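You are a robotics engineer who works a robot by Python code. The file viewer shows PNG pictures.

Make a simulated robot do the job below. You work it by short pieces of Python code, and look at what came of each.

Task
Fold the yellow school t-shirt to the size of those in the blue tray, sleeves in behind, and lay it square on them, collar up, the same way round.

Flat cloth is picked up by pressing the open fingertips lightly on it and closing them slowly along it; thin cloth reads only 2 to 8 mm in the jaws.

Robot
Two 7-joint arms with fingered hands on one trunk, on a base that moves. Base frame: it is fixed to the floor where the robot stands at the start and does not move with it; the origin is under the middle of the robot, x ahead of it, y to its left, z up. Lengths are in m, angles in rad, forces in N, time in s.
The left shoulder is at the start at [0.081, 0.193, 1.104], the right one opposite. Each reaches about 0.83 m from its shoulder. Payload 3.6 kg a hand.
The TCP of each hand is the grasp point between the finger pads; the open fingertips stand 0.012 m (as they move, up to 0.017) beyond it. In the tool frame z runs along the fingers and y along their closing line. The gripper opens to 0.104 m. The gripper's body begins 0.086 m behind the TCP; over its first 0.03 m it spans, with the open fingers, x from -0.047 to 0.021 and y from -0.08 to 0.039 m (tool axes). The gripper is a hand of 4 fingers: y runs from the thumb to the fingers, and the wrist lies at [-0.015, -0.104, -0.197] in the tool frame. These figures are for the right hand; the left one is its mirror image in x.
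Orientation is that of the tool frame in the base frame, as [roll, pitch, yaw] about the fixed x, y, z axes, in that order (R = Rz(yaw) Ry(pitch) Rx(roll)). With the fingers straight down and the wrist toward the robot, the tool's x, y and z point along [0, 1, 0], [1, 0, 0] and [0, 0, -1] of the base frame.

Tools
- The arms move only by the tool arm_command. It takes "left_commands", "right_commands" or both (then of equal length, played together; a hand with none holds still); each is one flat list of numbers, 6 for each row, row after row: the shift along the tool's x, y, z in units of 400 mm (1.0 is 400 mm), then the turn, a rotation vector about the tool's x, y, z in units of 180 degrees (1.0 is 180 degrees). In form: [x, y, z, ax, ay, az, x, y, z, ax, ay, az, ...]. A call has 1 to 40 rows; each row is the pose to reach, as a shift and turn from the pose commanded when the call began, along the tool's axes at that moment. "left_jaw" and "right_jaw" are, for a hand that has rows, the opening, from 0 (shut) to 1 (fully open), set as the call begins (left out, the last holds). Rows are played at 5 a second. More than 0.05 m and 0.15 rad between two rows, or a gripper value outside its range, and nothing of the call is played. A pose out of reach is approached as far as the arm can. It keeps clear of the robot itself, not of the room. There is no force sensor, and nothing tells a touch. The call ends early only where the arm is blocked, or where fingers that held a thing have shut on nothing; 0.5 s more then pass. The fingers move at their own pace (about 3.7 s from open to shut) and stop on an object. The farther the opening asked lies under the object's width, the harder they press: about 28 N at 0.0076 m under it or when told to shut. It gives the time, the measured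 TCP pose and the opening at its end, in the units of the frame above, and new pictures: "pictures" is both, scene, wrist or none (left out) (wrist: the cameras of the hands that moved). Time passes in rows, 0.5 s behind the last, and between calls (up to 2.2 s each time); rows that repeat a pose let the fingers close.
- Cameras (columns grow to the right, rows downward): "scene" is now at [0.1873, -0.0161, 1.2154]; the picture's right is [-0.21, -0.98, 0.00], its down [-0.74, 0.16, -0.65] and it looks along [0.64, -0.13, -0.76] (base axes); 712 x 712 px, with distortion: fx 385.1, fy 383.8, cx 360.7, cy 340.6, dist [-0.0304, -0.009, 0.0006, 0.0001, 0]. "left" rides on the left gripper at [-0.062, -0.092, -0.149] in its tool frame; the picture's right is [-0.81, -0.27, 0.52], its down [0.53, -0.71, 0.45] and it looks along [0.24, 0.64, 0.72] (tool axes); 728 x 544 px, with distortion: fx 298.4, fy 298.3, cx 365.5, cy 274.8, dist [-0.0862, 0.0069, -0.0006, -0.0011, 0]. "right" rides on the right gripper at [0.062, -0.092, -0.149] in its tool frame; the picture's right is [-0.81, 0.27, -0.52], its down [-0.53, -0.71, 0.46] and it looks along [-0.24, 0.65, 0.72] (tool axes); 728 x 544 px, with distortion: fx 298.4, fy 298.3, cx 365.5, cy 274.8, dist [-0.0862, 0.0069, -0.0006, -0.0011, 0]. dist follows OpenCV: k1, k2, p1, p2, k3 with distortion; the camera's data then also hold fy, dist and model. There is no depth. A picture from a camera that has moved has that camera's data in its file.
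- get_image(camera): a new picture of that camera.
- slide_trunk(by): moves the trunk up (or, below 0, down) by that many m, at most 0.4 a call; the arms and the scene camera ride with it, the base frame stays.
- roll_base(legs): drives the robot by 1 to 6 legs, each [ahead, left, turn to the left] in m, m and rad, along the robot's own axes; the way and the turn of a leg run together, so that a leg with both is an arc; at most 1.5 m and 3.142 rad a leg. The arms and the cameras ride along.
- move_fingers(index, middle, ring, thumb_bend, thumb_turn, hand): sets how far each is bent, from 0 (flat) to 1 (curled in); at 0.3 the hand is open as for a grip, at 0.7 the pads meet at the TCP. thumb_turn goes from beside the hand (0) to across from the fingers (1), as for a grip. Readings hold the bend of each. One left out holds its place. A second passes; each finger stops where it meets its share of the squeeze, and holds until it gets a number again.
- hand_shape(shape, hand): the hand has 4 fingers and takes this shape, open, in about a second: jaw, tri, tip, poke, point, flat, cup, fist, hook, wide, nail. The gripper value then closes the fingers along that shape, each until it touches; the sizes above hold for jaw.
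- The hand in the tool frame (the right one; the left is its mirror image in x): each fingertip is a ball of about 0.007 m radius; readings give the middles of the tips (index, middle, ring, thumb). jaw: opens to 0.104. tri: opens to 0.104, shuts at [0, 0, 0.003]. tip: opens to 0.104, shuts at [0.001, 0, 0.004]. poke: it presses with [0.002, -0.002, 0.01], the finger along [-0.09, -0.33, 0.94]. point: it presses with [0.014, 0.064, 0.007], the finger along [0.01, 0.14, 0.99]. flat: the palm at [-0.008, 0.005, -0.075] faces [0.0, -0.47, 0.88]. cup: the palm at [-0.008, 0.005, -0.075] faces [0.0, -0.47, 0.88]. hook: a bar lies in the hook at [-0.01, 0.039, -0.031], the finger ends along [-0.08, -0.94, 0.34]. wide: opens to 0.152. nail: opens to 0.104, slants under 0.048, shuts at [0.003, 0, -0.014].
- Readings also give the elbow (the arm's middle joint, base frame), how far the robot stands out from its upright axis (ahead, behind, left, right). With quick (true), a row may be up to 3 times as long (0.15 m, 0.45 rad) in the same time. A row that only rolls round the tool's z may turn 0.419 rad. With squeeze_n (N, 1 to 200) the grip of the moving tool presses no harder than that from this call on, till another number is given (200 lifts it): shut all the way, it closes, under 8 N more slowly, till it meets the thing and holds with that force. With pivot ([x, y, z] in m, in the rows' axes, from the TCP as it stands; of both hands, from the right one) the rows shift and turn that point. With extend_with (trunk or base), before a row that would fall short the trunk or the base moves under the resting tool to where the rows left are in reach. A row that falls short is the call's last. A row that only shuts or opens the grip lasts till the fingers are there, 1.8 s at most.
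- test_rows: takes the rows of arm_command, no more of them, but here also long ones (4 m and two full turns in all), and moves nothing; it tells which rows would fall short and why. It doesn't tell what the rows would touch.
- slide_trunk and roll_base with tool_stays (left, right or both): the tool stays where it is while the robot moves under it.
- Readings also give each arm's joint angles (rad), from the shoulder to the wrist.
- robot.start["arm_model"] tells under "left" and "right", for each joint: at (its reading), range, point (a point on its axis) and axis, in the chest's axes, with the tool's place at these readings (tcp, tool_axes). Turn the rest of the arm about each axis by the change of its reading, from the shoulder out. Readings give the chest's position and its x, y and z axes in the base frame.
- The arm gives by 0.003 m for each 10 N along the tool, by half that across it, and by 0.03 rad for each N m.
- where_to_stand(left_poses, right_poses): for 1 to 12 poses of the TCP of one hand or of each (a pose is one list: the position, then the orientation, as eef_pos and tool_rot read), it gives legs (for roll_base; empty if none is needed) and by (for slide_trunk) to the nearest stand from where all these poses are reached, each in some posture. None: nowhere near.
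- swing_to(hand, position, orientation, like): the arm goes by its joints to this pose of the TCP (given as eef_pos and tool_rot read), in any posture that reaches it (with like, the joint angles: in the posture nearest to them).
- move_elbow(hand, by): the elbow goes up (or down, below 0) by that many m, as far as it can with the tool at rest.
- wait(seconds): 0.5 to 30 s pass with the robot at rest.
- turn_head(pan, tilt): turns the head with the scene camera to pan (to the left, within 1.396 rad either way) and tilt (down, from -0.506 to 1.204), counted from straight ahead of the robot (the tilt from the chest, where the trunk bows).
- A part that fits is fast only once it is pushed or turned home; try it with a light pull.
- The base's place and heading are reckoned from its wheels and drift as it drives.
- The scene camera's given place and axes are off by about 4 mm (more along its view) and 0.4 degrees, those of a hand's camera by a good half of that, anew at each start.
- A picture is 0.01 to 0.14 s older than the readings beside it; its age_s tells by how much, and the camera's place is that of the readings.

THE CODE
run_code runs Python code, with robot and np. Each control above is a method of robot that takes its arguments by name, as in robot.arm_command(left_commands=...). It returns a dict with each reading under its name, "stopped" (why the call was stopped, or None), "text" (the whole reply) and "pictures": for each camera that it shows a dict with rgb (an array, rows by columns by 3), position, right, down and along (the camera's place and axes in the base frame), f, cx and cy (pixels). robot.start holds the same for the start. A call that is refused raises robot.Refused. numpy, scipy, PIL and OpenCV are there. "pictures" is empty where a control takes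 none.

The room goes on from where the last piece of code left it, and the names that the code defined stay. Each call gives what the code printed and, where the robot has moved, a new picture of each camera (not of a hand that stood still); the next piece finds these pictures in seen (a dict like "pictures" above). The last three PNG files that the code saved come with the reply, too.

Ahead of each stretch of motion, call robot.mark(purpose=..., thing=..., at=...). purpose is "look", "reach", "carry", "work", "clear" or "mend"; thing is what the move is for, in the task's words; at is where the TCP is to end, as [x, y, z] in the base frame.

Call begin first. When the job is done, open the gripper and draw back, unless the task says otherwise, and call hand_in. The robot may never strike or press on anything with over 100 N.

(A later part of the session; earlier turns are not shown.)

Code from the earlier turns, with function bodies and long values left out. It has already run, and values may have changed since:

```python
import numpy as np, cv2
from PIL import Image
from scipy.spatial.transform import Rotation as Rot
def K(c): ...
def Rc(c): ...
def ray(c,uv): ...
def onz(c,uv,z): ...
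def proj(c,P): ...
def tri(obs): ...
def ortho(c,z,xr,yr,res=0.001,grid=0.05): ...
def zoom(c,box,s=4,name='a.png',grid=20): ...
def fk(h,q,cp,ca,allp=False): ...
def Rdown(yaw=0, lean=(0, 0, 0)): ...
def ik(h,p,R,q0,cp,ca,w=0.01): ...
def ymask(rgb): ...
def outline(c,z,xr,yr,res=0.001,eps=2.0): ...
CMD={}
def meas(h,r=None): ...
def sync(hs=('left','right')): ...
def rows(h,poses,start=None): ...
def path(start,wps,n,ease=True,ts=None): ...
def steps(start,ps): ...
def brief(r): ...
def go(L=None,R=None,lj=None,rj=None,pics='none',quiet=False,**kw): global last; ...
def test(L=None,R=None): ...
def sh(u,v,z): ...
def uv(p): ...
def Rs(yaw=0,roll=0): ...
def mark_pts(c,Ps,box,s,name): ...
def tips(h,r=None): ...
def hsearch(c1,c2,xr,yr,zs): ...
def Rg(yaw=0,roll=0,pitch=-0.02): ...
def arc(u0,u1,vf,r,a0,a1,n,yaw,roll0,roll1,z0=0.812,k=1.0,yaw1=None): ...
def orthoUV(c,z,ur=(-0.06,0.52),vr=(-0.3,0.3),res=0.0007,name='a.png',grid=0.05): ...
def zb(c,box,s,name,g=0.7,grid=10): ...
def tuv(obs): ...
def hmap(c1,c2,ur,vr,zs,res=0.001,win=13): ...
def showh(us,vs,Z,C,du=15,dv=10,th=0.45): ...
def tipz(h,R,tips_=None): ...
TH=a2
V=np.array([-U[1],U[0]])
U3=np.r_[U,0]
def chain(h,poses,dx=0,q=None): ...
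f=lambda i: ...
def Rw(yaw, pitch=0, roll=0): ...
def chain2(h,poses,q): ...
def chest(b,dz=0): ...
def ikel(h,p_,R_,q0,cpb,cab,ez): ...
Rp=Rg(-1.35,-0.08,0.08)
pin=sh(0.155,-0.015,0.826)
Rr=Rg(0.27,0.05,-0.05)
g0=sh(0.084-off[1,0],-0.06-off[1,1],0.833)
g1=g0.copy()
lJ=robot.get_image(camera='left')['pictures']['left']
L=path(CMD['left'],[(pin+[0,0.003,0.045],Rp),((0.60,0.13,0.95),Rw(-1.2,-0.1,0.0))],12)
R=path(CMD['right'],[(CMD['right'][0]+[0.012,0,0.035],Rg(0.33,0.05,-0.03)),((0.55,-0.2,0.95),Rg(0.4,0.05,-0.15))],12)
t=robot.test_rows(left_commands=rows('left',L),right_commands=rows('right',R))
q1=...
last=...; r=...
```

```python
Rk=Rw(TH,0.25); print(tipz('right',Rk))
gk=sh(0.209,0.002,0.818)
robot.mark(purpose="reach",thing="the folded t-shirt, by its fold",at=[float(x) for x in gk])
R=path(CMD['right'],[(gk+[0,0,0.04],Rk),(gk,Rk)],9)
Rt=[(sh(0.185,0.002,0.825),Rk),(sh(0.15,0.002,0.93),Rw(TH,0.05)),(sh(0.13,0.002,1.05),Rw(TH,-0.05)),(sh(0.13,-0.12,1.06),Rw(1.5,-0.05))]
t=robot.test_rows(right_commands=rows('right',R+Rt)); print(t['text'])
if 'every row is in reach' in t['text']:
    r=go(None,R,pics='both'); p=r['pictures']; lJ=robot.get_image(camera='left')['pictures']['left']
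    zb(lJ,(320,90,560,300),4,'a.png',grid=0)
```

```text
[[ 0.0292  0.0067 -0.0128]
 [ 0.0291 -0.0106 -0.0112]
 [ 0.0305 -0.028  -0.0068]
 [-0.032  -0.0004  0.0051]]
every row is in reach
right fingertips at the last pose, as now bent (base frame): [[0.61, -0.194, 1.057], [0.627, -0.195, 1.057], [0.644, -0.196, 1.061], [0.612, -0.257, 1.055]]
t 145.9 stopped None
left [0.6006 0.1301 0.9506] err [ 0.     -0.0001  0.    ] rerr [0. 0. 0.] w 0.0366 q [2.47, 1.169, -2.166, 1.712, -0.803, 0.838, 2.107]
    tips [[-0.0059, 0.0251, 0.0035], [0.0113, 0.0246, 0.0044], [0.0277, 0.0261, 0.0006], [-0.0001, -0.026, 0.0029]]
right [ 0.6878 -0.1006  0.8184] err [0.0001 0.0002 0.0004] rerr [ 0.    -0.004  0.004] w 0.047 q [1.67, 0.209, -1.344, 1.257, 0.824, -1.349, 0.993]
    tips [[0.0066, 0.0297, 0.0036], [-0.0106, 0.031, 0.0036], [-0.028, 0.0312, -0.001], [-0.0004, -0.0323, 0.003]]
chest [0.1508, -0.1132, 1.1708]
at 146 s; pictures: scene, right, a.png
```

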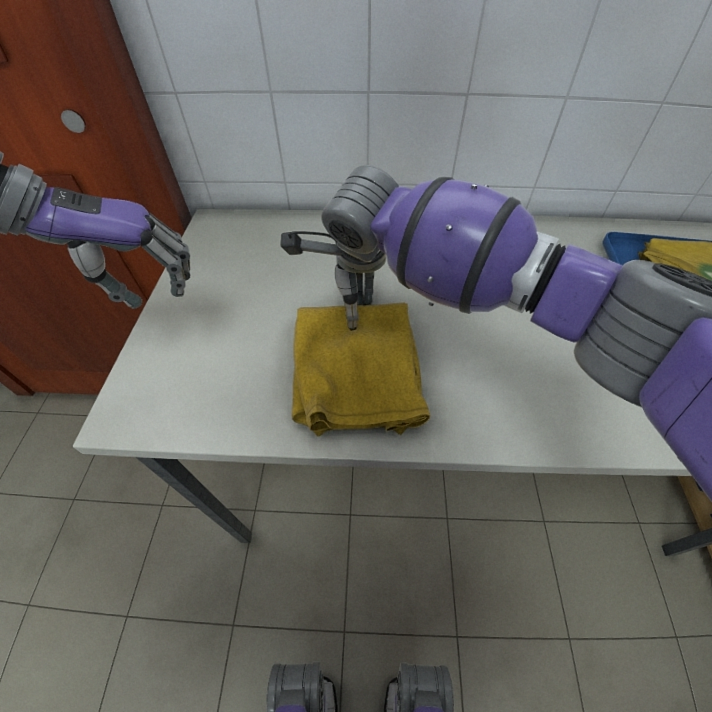

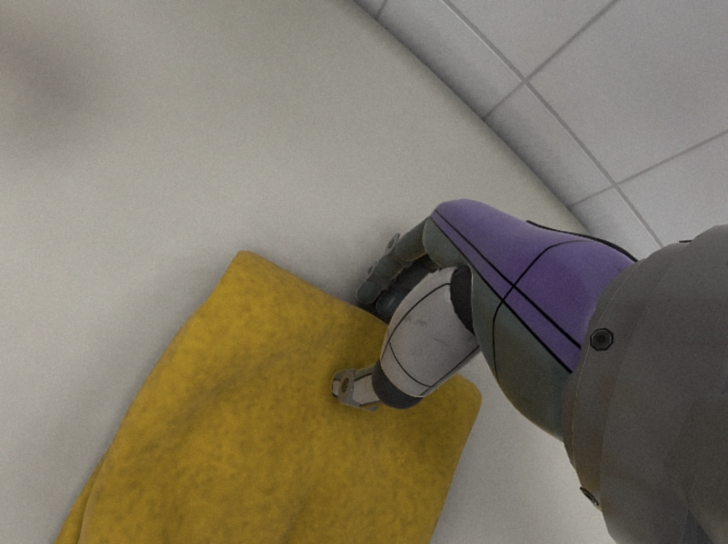

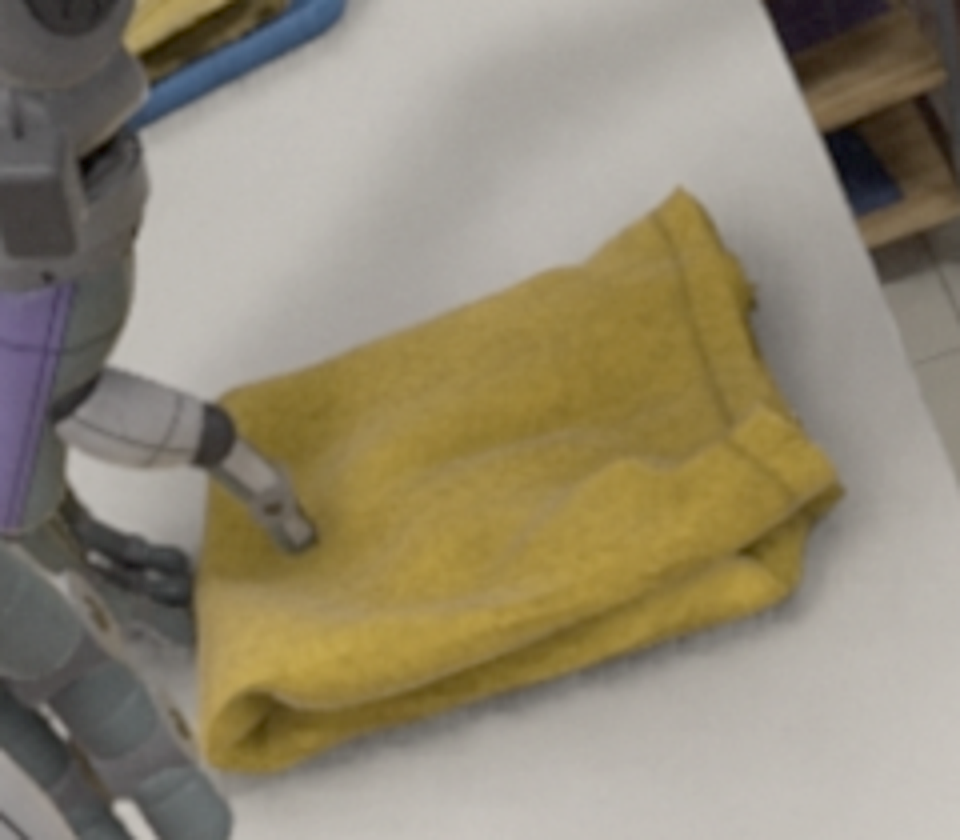

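```python
robot.mark(purpose="carry",thing="the folded t-shirt",at=[float(x) for x in sh(0.16,0.002,0.91)])
f=lambda i:min(1,(i+1)/8)
R=[(sh(0.209-0.019*f(i),0.002,0.8175+0.0015*f(i)**2),Rk) for i in range(11)]
R+=path(R[-1],[(sh(0.183,0.002,0.86),Rw(TH,0.22)),(sh(0.165,0.002,0.905),Rw(TH,0.15))],8)
r=go(None,R,None,0.0,pics='both',squeeze_n=12); p=r['pictures']; lJ=robot.get_image(camera='left')['pictures']['left']
zb(lJ,(320,60,560,300),4,'a.png',grid=0)
```

```text
t 150.3 stopped None
left [0.6007 0.1301 0.9505] err [ 0.0001 -0.0001 -0.0001] rerr [0. 0. 0.] w 0.0366 q [2.473, 1.171, -2.166, 1.714, -0.803, 0.84, 2.107]
    tips [[-0.0059, 0.0251, 0.0035], [0.0113, 0.0246, 0.0044], [0.0277, 0.0261, 0.0006], [-0.0001, -0.026, 0.0029]]
right [ 0.6436 -0.1024  0.9045] err [-0.0002 -0.0001 -0.0005] rerr [-0.002  0.006  0.004] w 0.0 q [1.745, 0.332, -1.297, 1.669, 0.815, -1.576, 1.176]
    tips [[0.0049, 0.0052, 0.0051], [-0.011, 0.0036, 0.0049], [-0.028, -0.0003, 0.001], [-0.0006, -0.0113, 0.0042]]
chest [0.1512, -0.1131, 1.1702]
at 150 s; pictures: scene, right, a.png
```

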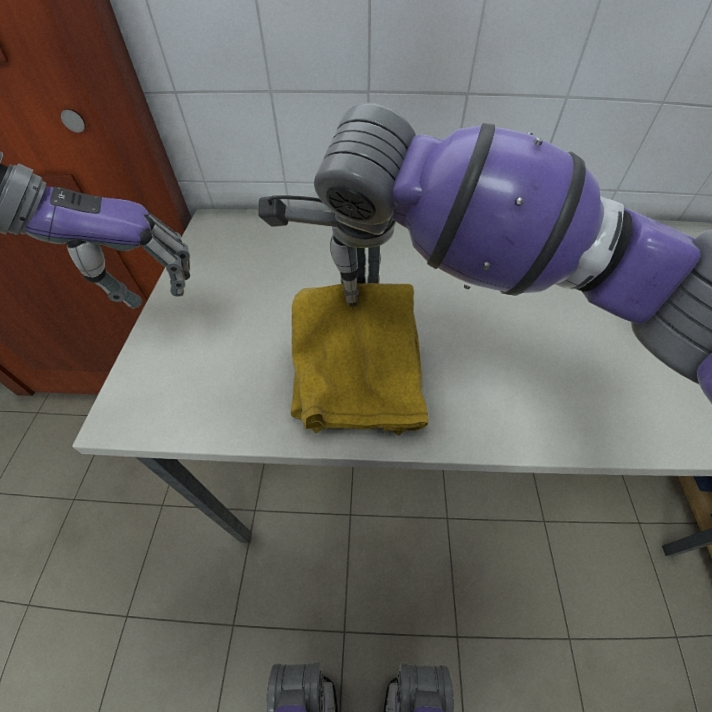

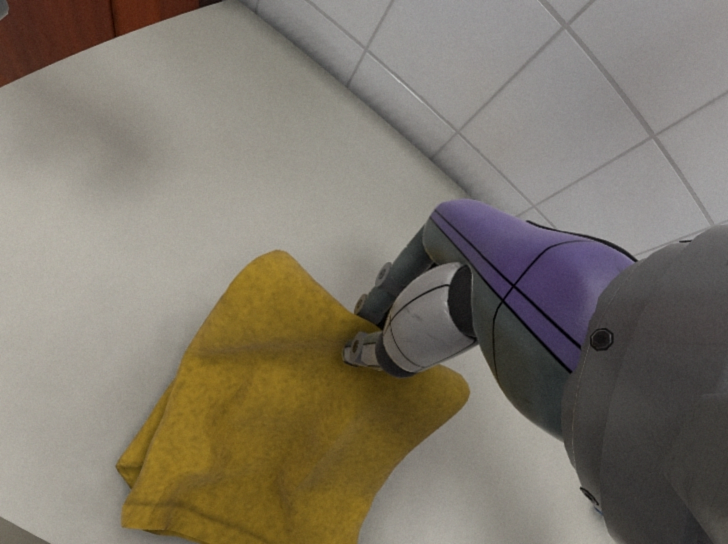

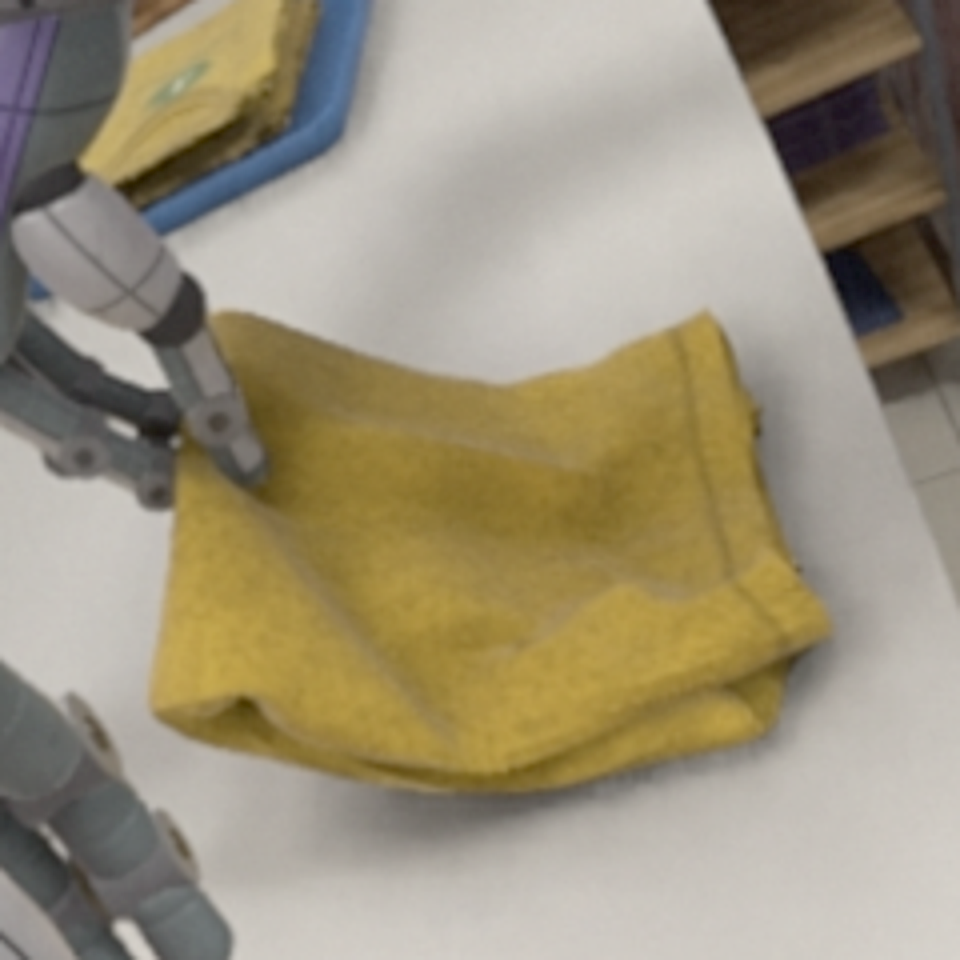

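```python
robot.mark(purpose="carry",thing="the folded t-shirt",at=[float(x) for x in sh(0.12,0.002,1.055)])
R=path(CMD['right'],[(sh(0.135,0.002,0.985),Rw(TH,0.06)),(sh(0.12,0.002,1.055),Rw(TH,0.0))],13)
t=robot.test_rows(right_commands=rows('right',R)); print(t['text'])
if 'every row is in reach' in t['text']:
    r=go(None,R,pics='both'); p=r['pictures']; lJ=robot.get_image(camera='left')['pictures']['left']
    zb(lJ,(280,0,560,300),3,'a.png',grid=0); zb(p['scene'],(250,140,470,400),4,'b.png')
```

```text
every row is in reach
right fingertips at the last pose, as now bent (base frame): [[0.604, -0.099, 1.05], [0.604, -0.115, 1.05], [0.6, -0.132, 1.054], [0.588, -0.104, 1.051]]
t 153.4 stopped None
left [0.6007 0.1301 0.9506] err [ 0.0001 -0.0001  0.    ] rerr [0. 0. 0.] w 0.0366 q [2.473, 1.171, -2.164, 1.714, -0.803, 0.84, 2.108]
    tips [[-0.0059, 0.0251, 0.0035], [0.0113, 0.0246, 0.0044], [0.0277, 0.0261, 0.0006], [-0.0001, -0.026, 0.0029]]
right [ 0.5988 -0.1035  1.0549] err [ 0.      0.0004 -0.0001] rerr [-0.     0.006  0.006] w 0.0 q [2.066, 0.382, -1.26, 1.943, 1.025, -1.778, 1.365]
    tips [[0.0049, 0.0052, 0.0051], [-0.011, 0.0036, 0.0049], [-0.028, -0.0003, 0.001], [-0.0006, -0.0113, 0.0042]]
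chest [0.1512, -0.1131, 1.17]
at 153 s; pictures: scene, right, a.png, b.png
```

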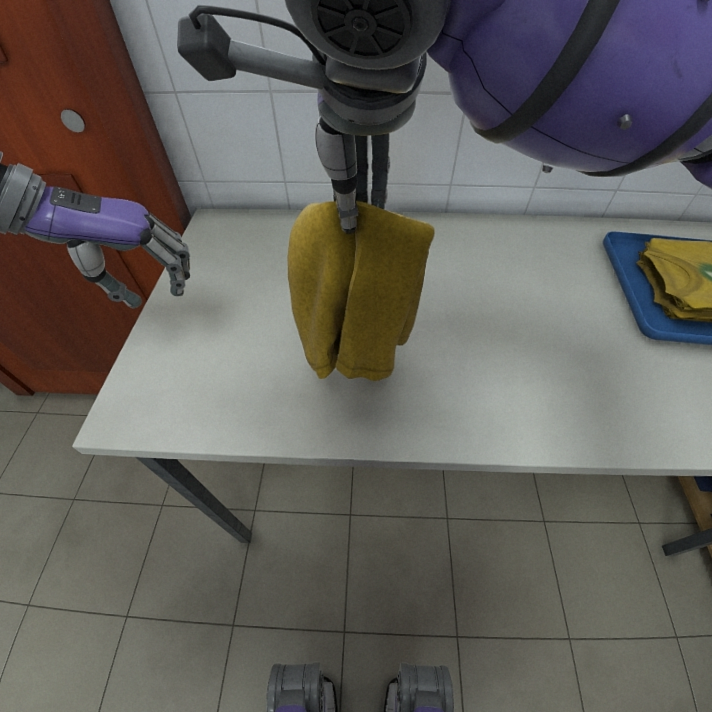

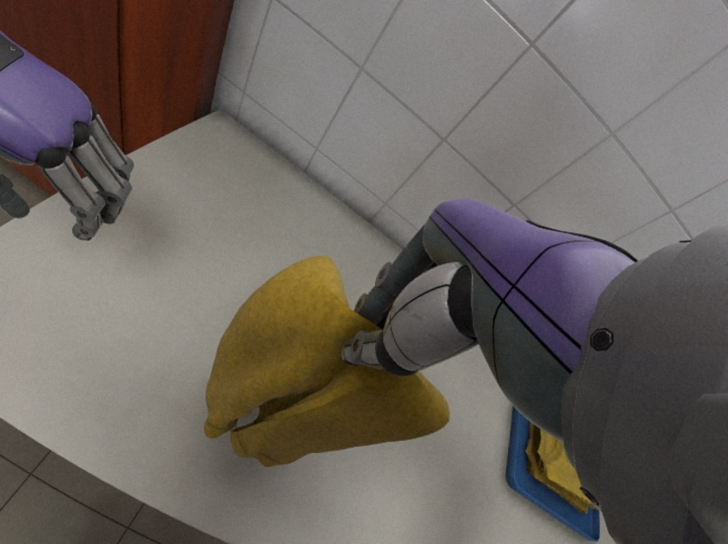

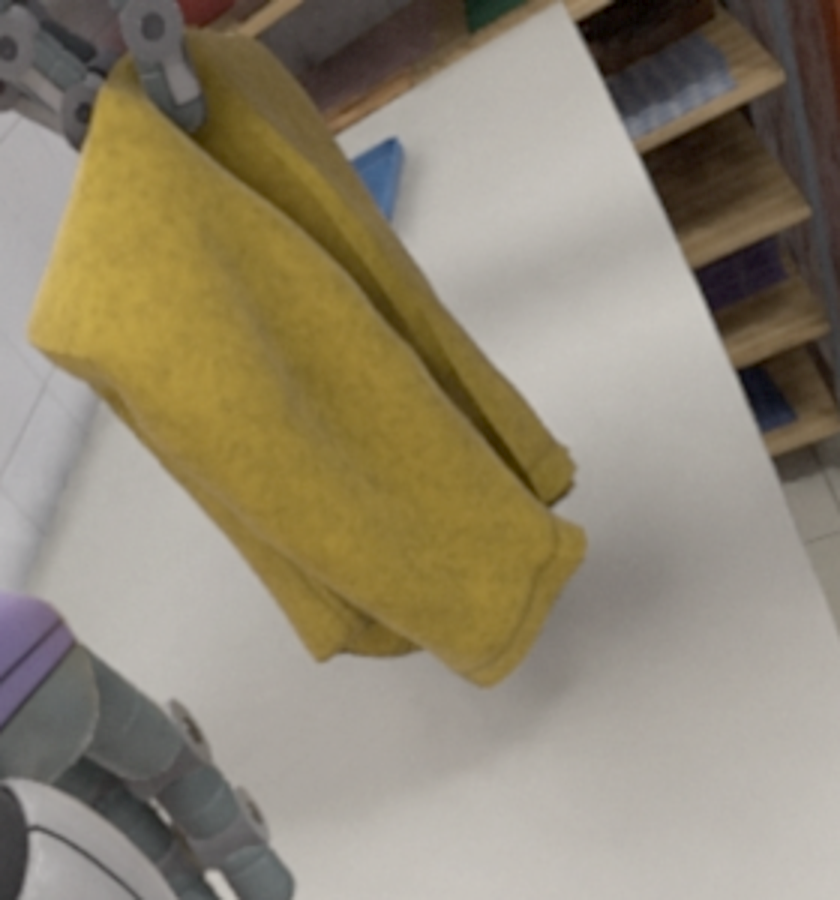

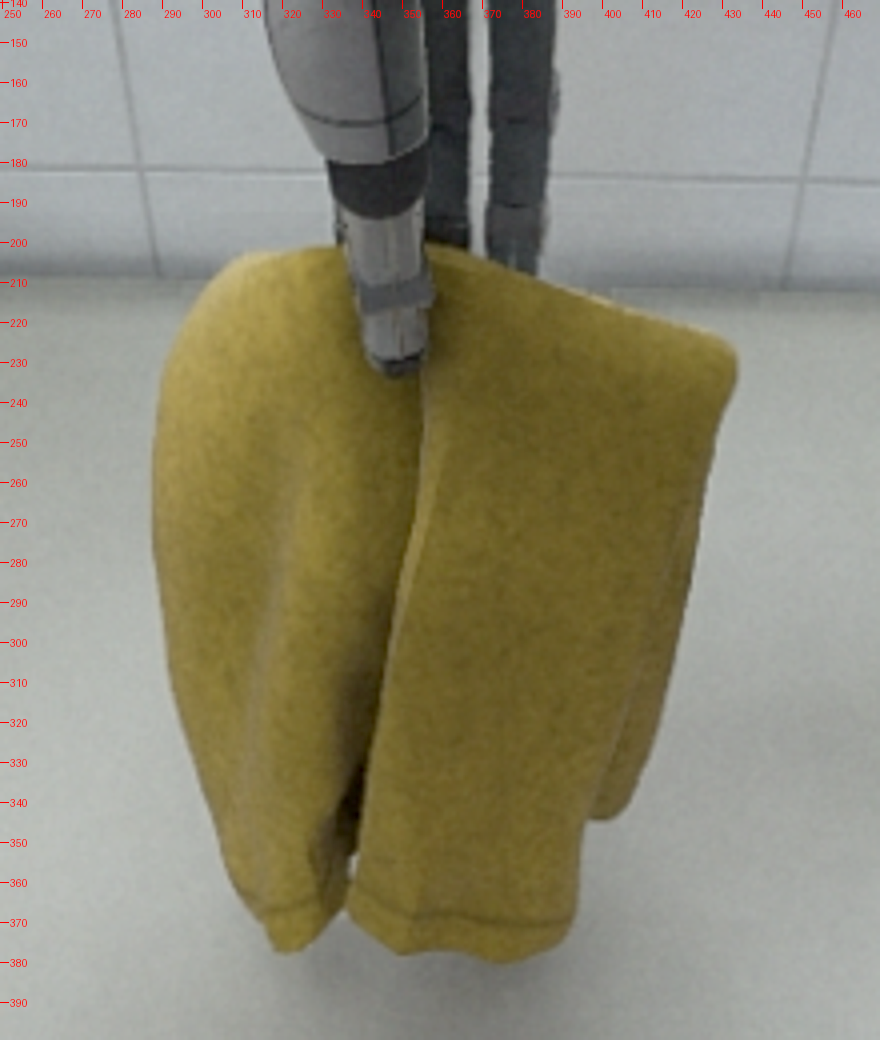

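```python
cpb,cab=np.array(last['chest position']),last['chest axes']
YS=1.50
def chain3(h,poses,q,d=(0,0,0)):
    for p_,R_ in poses:
        q,e1,e2=ik(h,np.array(p_),R_,q,cpb+d,cab); Ps=fk(h,q,cpb+d,cab,True)[2]
        print(h,np.round(p_,3),'err %.3f %.2f'%(e1,e2),q.round(2),'elbow',Ps[3].round(2),'wrist',Ps[5].round(2))
    return q
qr=np.array(last['right_joint angles']); ql=np.array(last['left_joint angles'])
YL2=YS-np.pi
for q in (ql,np.array([2.0,0.6,-1.7,1.8,1.1,-1.0,0.4])):
    q=chain3('left',[((0.58,-0.05,0.93),Rw(-1.4,0)),((0.55,-0.28,0.88),Rw(YL2,0.2)),((0.55,-0.28,0.82),Rw(YL2,0.25)),((0.55,-0.15,1.04),Rw(YL2,0.0))],q)
    q=chain3('left',[((0.70,-0.62,1.06),Rw(YL2,0)),((0.695,-0.72,0.99),Rw(YL2,0.35)),((0.69,-0.805,0.875),Rw(YL2,0.65))],q,(0.165,-0.52,0)); print()
q=chain3('right',[((0.61,-0.10,1.05),Rw(YS,0)),((0.605,-0.2,0.94),Rw(YS,-0.4)),((0.6,-0.28,0.835),Rw(YS,-0.75)),((0.66,-0.28,0.82),Rw(YS,-0.3)),((0.66,-0.15,1.04),Rw(YS,0))],qr)
q=chain3('right',[((0.82,-0.63,1.06),Rw(YS,0)),((0.815,-0.73,0.99),Rw(YS,-0.35)),((0.81,-0.815,0.875),Rw(YS,-0.65))],q,(0.165,-0.52,0))
```

```text
left [ 0.58 -0.05  0.93] err 0.000 0.00 [ 2.47  0.7  -2.22  1.84 -0.91  0.58  2.44] elbow [0.41 0.26 1.24] wrist [0.58 0.06 1.13]
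left [ 0.55 -0.28  0.88] err 0.000 0.00 [ 2.33 -0.1  -2.15  1.36 -0.9   0.66  2.62] elbow [0.47 0.02 1.22] wrist [ 0.57 -0.22  1.09]
left [ 0.55 -0.28  0.82] err 0.000 0.00 [ 2.22 -0.18 -2.23  1.26 -0.94  0.63  2.61] elbow [ 0.47 -0.    1.19] wrist [ 0.57 -0.23  1.04]
left [ 0.55 -0.15  1.04] err 0.000 0.00 [ 2.56  0.49 -1.96  1.75 -0.77  0.82  2.45] elbow [0.43 0.2  1.28] wrist [ 0.57 -0.05  1.24]
left [ 0.7  -0.62  1.06] err 0.000 0.00 [ 2.62  0.65 -1.96  1.86 -0.76  0.9   2.42] elbow [ 0.57 -0.27  1.29] wrist [ 0.72 -0.52  1.26]
left [ 0.695 -0.72   0.99 ] err 0.000 0.00 [ 2.62  0.09 -2.07  1.62 -0.86  0.89  2.7 ] elbow [ 0.61 -0.44  1.31] wrist [ 0.71 -0.69  1.21]
left [ 0.69  -0.805  0.875] err 0.000 0.00 [ 2.19 -0.37 -1.99  1.05 -1.23  1.24  2.85] elbow [ 0.61 -0.58  1.18] wrist [ 0.7  -0.84  1.1 ]

left [ 0.58 -0.05  0.93] err 0.000 0.00 [ 1.88  0.82 -1.43  1.84  1.71 -1.01 -0.45] elbow [0.4  0.29 1.12] wrist [0.58 0.06 1.13]
left [ 0.55 -0.28  0.88] err 0.000 0.00 [ 1.92  0.02 -1.59  1.36  1.57 -1.09 -0.33] elbow [0.48 0.06 1.11] wrist [ 0.57 -0.22  1.09]
left [ 0.55 -0.28  0.82] err 0.000 0.00 [ 1.84 -0.03 -1.66  1.26  1.51 -1.05 -0.37] elbow [0.47 0.04 1.09] wrist [ 0.57 -0.23  1.04]
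left [ 0.55 -0.15  1.04] err 0.000 0.00 [ 2.06  0.52 -1.3   1.75  1.85 -1.23 -0.41] elbow [0.46 0.21 1.16] wrist [ 0.57 -0.05  1.24]
left [ 0.7  -0.62  1.06] err 0.000 0.00 [ 2.07  0.67 -1.25  1.86  1.93 -1.28 -0.43] elbow [ 0.6  -0.27  1.17] wrist [ 0.72 -0.52  1.26]
left [ 0.695 -0.72   0.99 ] err 0.000 0.00 [ 2.14  0.2  -1.5   1.62  1.71 -1.37 -0.21] elbow [ 0.65 -0.41  1.18] wrist [ 0.71 -0.69  1.21]
left [ 0.69  -0.805  0.875] err 0.000 0.00 [ 2.01 -0.32 -1.73  1.05  1.58 -1.43 -0.26] elbow [ 0.62 -0.57  1.14] wrist [ 0.7  -0.84  1.1 ]

right [ 0.61 -0.1   1.05] err 0.000 0.00 [ 1.81  0.37 -0.88  1.55  1.56 -1.56 -0.41] elbow [ 0.46 -0.4   1.1 ] wrist [ 0.62 -0.21  1.25]
right [ 0.605 -0.2    0.94 ] err 0.000 0.00 [ 1.25  0.67 -0.56  1.64  1.77 -1.31 -0.93] elbow [ 0.36 -0.49  0.99] wrist [ 0.61 -0.37  1.08]
right [ 0.6   -0.28   0.835] err 0.000 0.00 [ 0.98  0.6  -0.31  1.16  2.06 -1.49 -1.59] elbow [ 0.31 -0.47  0.94] wrist [ 0.6  -0.49  0.91]
right [ 0.66 -0.28  0.82] err 0.000 0.00 [ 1.27  0.55 -0.54  1.08  1.68 -1.44 -1.4 ] elbow [ 0.38 -0.46  0.98] wrist [ 0.66 -0.44  0.98]
right [ 0.66 -0.15  1.04] err 0.000 0.00 [ 1.76  0.33 -0.71  1.33  1.47 -1.68 -0.65] elbow [ 0.46 -0.39  1.09] wrist [ 0.67 -0.26  1.24]
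right [ 0.82 -0.63  1.06] err 0.000 0.00 [ 1.81  0.25 -0.74  1.31  1.45 -1.67 -0.58] elbow [ 0.63 -0.88  1.1 ] wrist [ 0.83 -0.74  1.26]
right [ 0.815 -0.73   0.99 ] err 0.000 0.00 [ 1.41  0.51 -0.44  1.43  1.65 -1.55 -0.9 ] elbow [ 0.57 -0.97  1.01] wrist [ 0.82 -0.9   1.14]
right [ 0.81  -0.815  0.875] err 0.000 0.00 [ 1.17  0.52 -0.23  1.04  1.85 -1.62 -1.48] elbow [ 0.52 -0.98  0.96] wrist [ 0.81 -1.02  0.97]
at 153 s; pictures: none, as the robot has not moved
```

```python
import inspect
print(CMD)
s=robot.get_image(camera='scene')
print(s.keys())
```

```text
{'left': (array([0.6006, 0.1302, 0.9506]), array([[ 0.9338,  0.3566,  0.0302],
       [ 0.3579, -0.9291, -0.0928],
       [-0.005 ,  0.0974, -0.9952]])), 'right': (array([ 0.5988, -0.1039,  1.055 ]), array([[-0.0343,  0.9994, -0.    ],
       [ 0.9994,  0.0343, -0.    ],
       [ 0.    , -0.    , -1.    ]]))}
dict_keys(['stopped', 'text', 'taken', 'pictures'])
at 154 s; pictures: none, as the robot has not moved
```

```python
s=robot.get_image(camera='scene')['pictures']['scene']
l=robot.get_image(camera='left')['pictures']['left']
rr=robot.get_image(camera='right')['pictures']['right']
Image.fromarray(s['rgb']).resize((1068,1068)).save('a.png')
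Image.fromarray(l['rgb']).save('b.png')
Image.fromarray(rr['rgb']).save('c.png')
brief(last)
```

```text
t 153.4 stopped None
left [0.6007 0.1301 0.9506] err [ 0.0001 -0.0001  0.    ] rerr [0. 0. 0.] w 0.0366 q [2.473, 1.171, -2.164, 1.714, -0.803, 0.84, 2.108]
    tips [[-0.0059, 0.0251, 0.0035], [0.0113, 0.0246, 0.0044], [0.0277, 0.0261, 0.0006], [-0.0001, -0.026, 0.0029]]
right [ 0.5988 -0.1035  1.0549] err [ 0.      0.0004 -0.0001] rerr [-0.     0.006  0.006] w 0.0 q [2.066, 0.382, -1.26, 1.943, 1.025, -1.778, 1.365]
    tips [[0.0049, 0.0052, 0.0051], [-0.011, 0.0036, 0.0049], [-0.028, -0.0003, 0.001], [-0.0006, -0.0113, 0.0042]]
chest [0.1512, -0.1131, 1.17]
at 154 s; pictures: a.png, b.png, c.png
```

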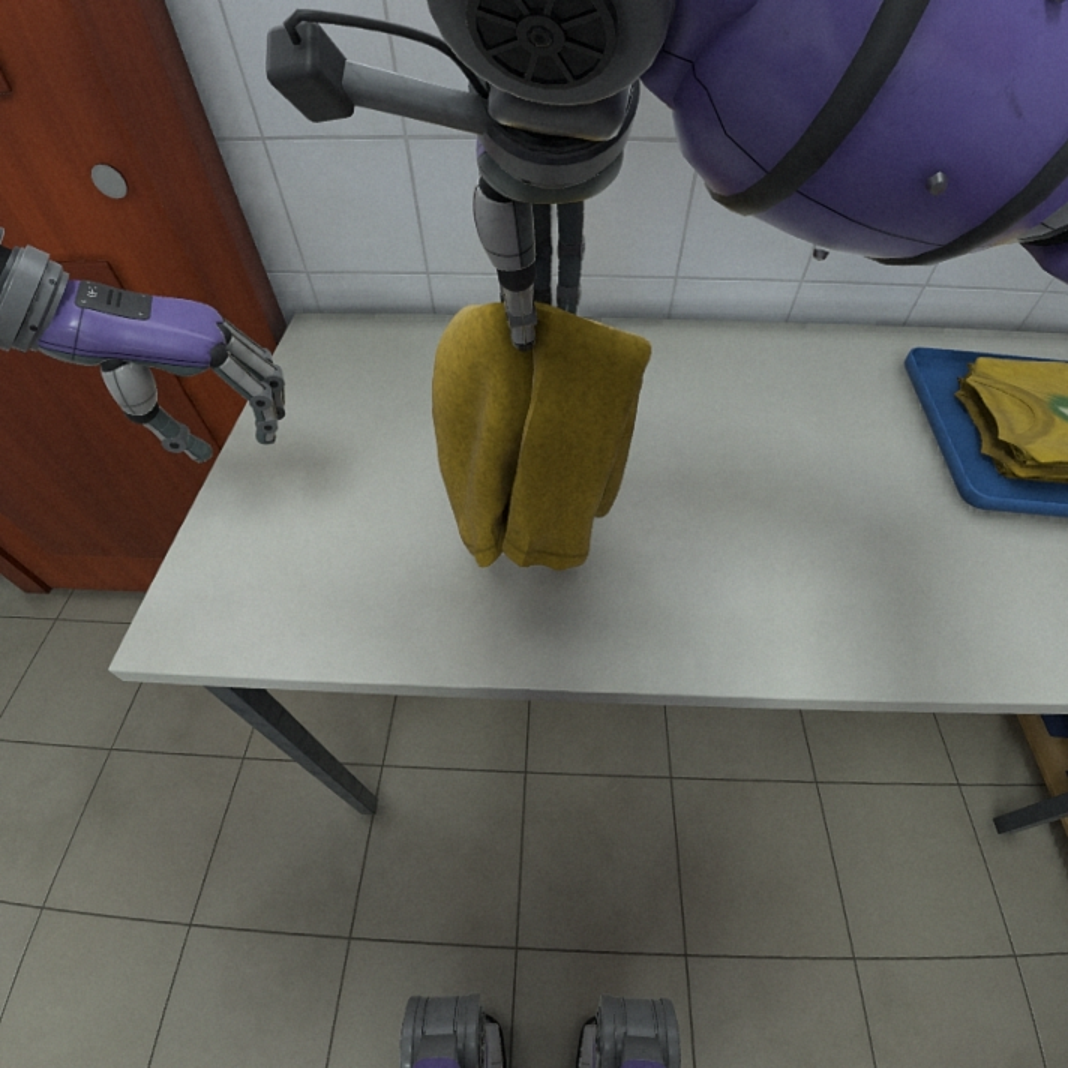

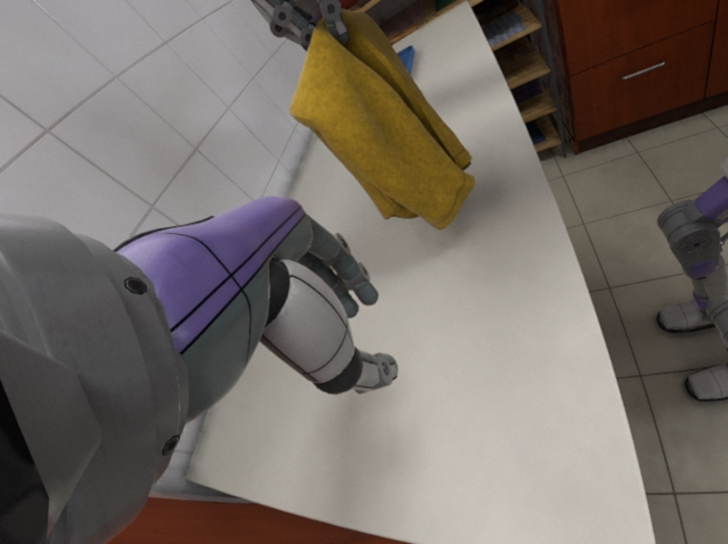

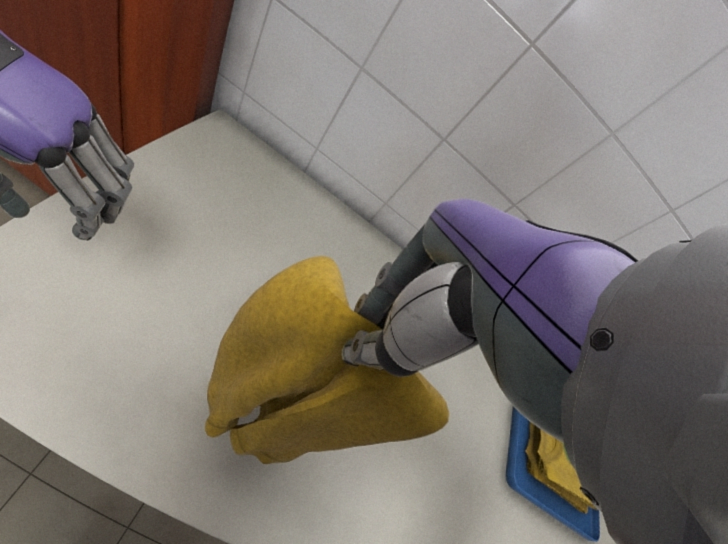

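```python
P=path(CMD['right'],[((0.605,-0.10,1.045),Rw(1.0,0)),((0.607,-0.115,1.015),Rw(1.5,-0.05)),((0.605,-0.20,0.94),Rw(1.5,-0.4))],20,ts=[0,0.42,0.68,1])
print(steps(CMD['right'],P)); test(R=P)
P2=path(P[-1],[((0.60,-0.28,0.835),Rw(1.5,-0.75))],8)
test(R=P+P2)
```

```text
(np.float64(0.018), 0.143)
every row is in reach
right fingertips at the last pose, as now bent (base frame): [[0.601, -0.193, 0.937], [0.617, -0.195, 0.937], [0.634, -0.202, 0.939], [0.605, -0.209, 0.932]]
every row is in reach
right fingertips at the last pose, as now bent (base frame): [[0.596, -0.273, 0.835], [0.612, -0.275, 0.834], [0.629, -0.281, 0.834], [0.601, -0.286, 0.824]]
at 154 s; pictures: scene
```

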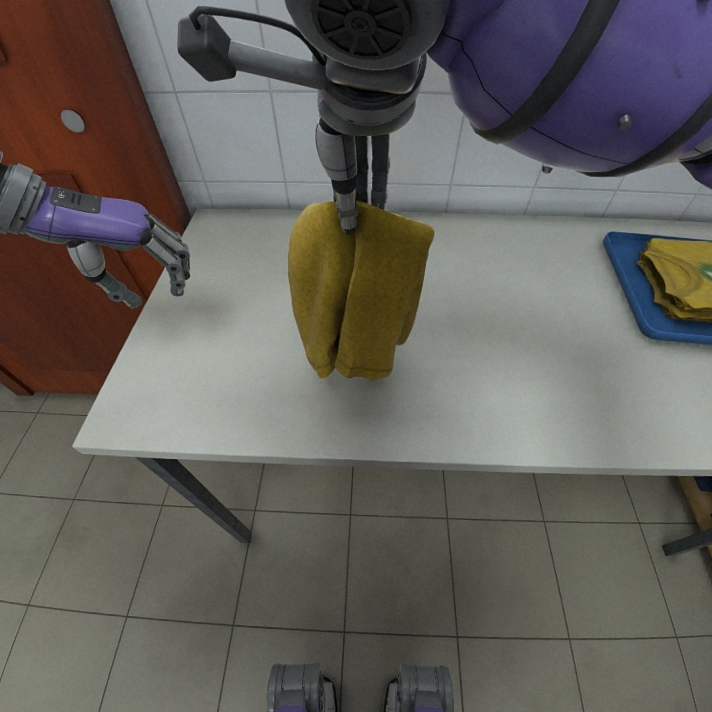

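```python
robot.mark(purpose='mend',thing='yellow t-shirt',at=[0.60,-0.28,0.835])
r=go(R=P,pics='both')
```

```text
t 158.6 stopped None
left [0.6007 0.1302 0.9505] err [ 0.0001  0.     -0.0001] rerr [0. 0. 0.] w 0.0366 q [2.475, 1.171, -2.164, 1.714, -0.803, 0.84, 2.108]
    tips [[-0.0059, 0.0251, 0.0035], [0.0113, 0.0246, 0.0044], [0.0277, 0.0261, 0.0006], [-0.0001, -0.026, 0.0029]]
right [ 0.6057 -0.2002  0.9401] err [ 0.0007 -0.0002  0.0001] rerr [-0.002  0.002 -0.002] w 0.0 q [1.414, 0.808, -0.859, 1.639, 1.97, -1.122, -0.99]
    tips [[0.0054, 0.007, 0.0053], [-0.011, 0.0034, 0.0057], [-0.028, -0.0003, 0.001], [0.0019, -0.0099, 0.0037]]
chest [0.1513, -0.1131, 1.1697]
at 159 s; pictures: scene, right
```

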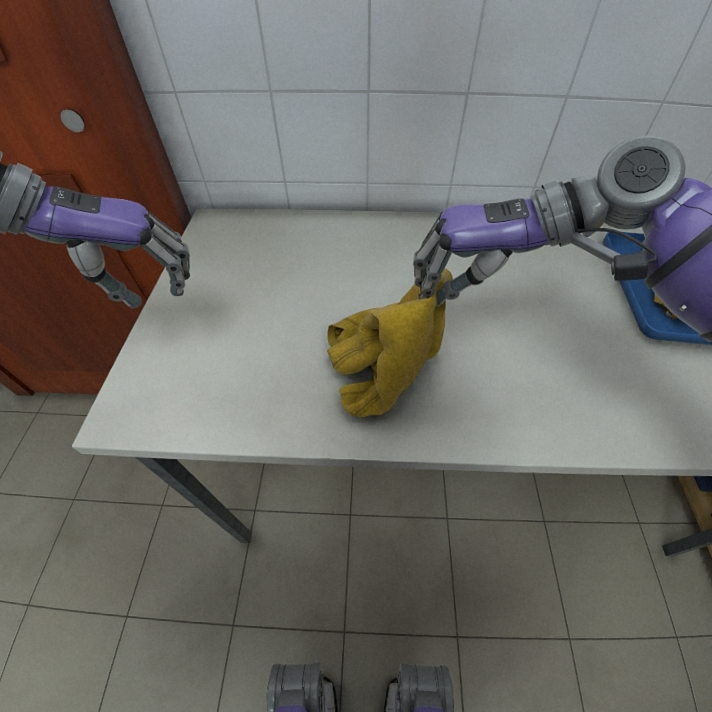

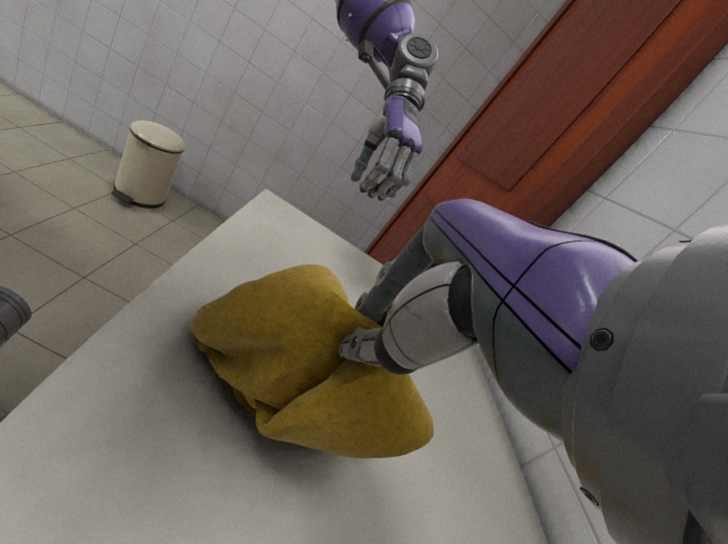

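```python
s=r['pictures']['scene']
zb(s,(310,250,470,430),6,'a.png')
l=robot.get_image(camera='left')['pictures']['left']
Image.fromarray(l['rgb']).save('b.png')
print(proj(l,[[0.6,-0.1,0.82]]))
zb(l,(300,40,520,260),4,'c.png')
```

```text
[[433.4615 213.2343]]
at 159 s; pictures: a.png, b.png, c.png
```

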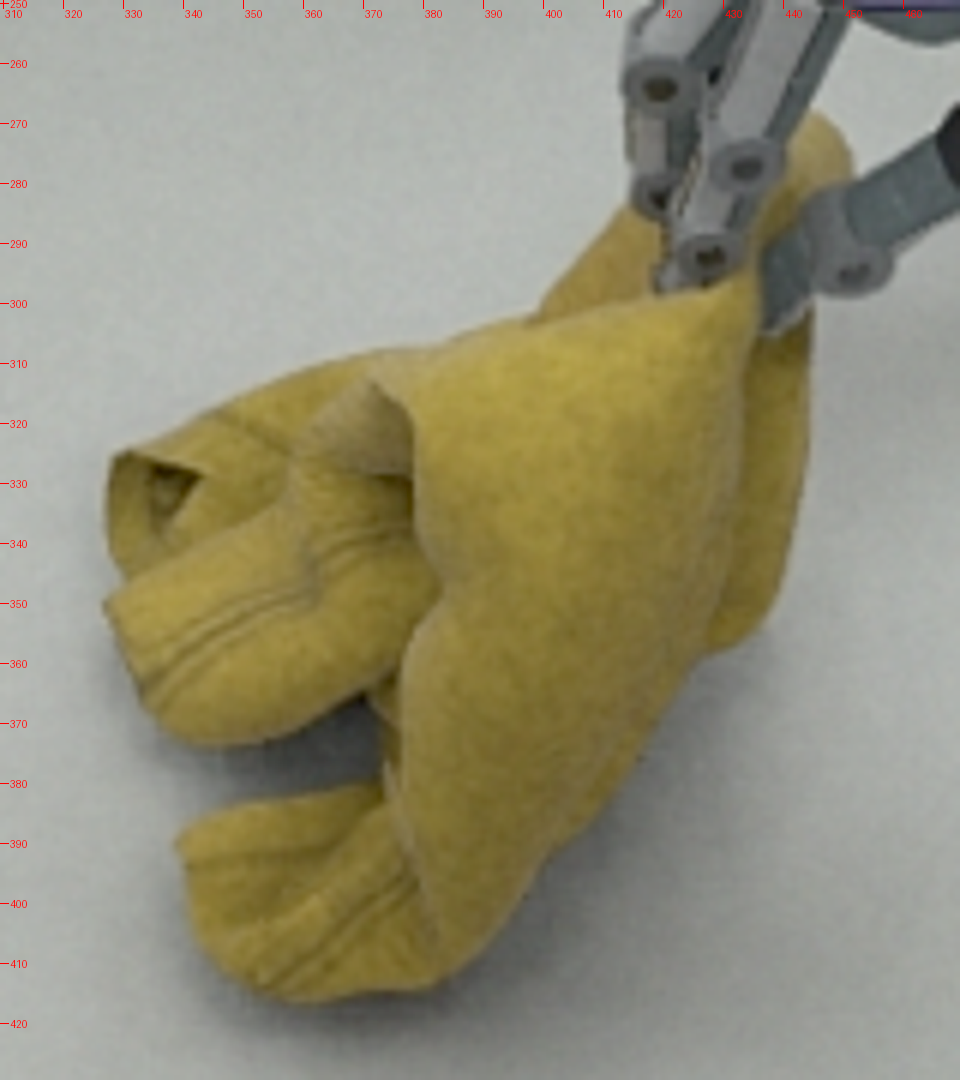

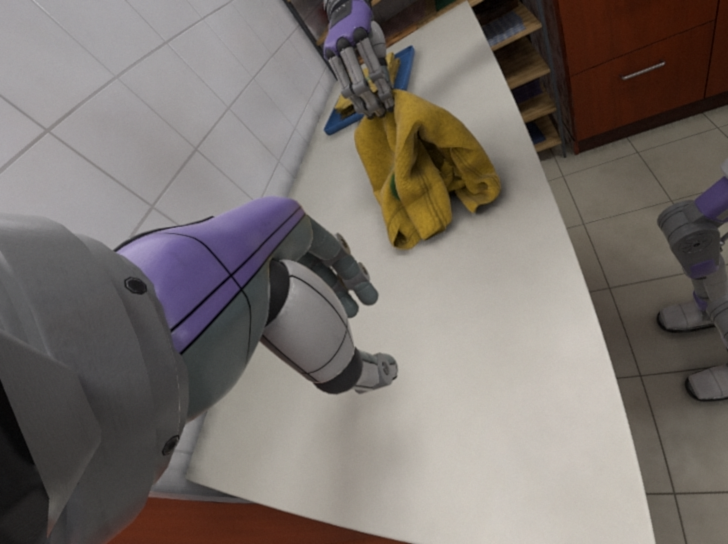

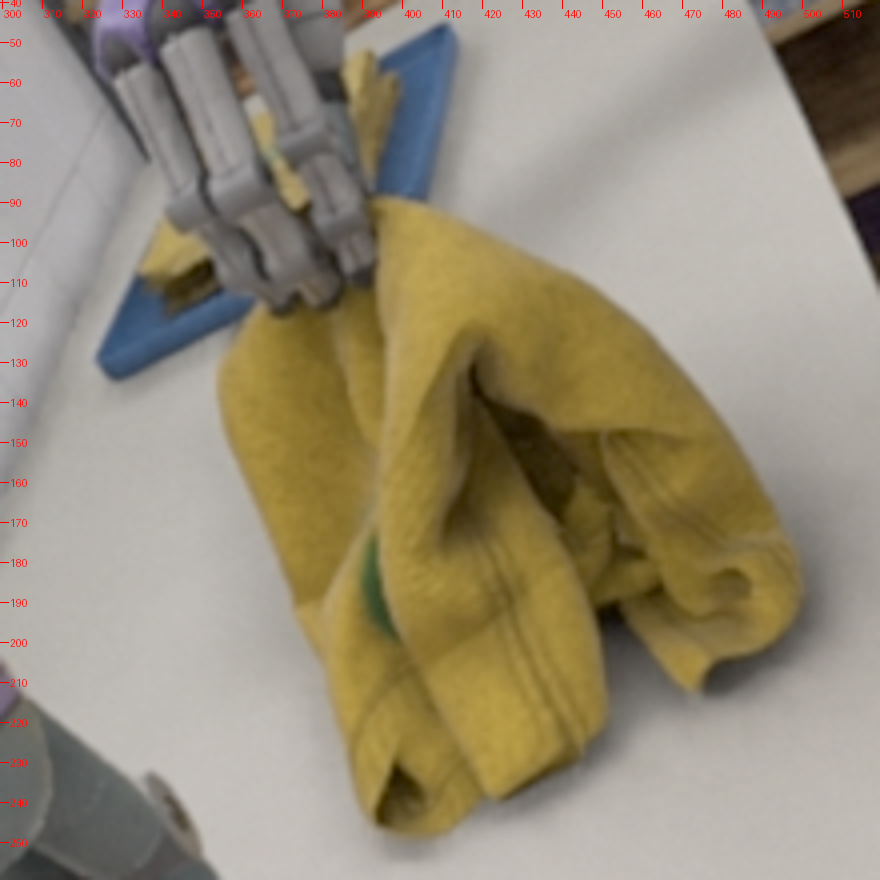

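```python
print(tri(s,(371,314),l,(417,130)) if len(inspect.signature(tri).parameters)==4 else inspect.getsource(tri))
P2=path(CMD['right'],[((0.605,-0.255,0.885),Rw(1.5,-0.62)),((0.605,-0.30,0.838),Rw(1.5,-0.8))],10)
print(steps(CMD['right'],P2)); test(R=P2)
print(chain3('right',P2[-1:],np.array(last['right_joint angles'])))
```

```text
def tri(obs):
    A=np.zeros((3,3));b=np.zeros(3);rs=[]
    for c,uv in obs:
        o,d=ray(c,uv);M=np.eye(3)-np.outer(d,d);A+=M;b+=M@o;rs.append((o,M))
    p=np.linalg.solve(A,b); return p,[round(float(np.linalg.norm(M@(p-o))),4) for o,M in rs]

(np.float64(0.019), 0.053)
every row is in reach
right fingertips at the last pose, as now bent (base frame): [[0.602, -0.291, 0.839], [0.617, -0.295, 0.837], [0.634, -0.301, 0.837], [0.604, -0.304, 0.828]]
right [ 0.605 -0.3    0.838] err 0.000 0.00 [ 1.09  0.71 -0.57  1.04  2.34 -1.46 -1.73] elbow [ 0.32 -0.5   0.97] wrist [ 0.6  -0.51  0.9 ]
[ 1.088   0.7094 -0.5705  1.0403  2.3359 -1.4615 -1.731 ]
at 159 s; pictures: scene
```

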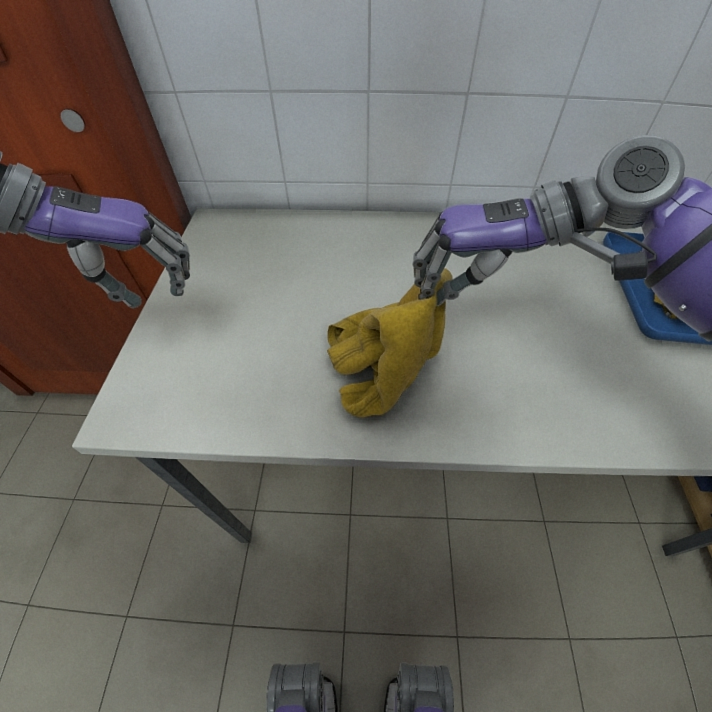

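```python
print(tri([(s,(371,314)),(l,(417,130))]))
P2=path(CMD['right'],[((0.605,-0.255,0.885),Rw(1.5,-0.6)),((0.605,-0.295,0.836),Rw(1.5,-0.75))],10)
r=go(R=P2,pics='both')
s=r['pictures']['scene']
l=robot.get_image(camera='left')['pictures']['left']
zb(s,(320,260,520,430),5,'a.png')
zb(l,(300,40,520,260),4,'c.png')
```

```text
(array([ 0.5777, -0.1269,  0.9276]), [0.0042, 0.0042])
t 161.3 stopped None
left [0.6007 0.1302 0.9505] err [ 0.0001  0.     -0.0001] rerr [0. 0. 0.] w 0.0366 q [2.473, 1.171, -2.166, 1.714, -0.803, 0.84, 2.108]
    tips [[-0.0059, 0.0251, 0.0035], [0.0113, 0.0246, 0.0044], [0.0277, 0.0261, 0.0006], [-0.0001, -0.026, 0.0029]]
right [ 0.6053 -0.2947  0.8359] err [ 0.0003  0.0003 -0.0001] rerr [-0.002 -0.003  0.002] w 0.0 q [1.108, 0.744, -0.646, 1.093, 2.346, -1.396, -1.719]
    tips [[0.0054, 0.007, 0.0053], [-0.011, 0.0034, 0.0057], [-0.028, -0.0003, 0.001], [0.0031, -0.0088, 0.0041]]
chest [0.1512, -0.1131, 1.1702]
at 161 s; pictures: scene, right, a.png, c.png
```

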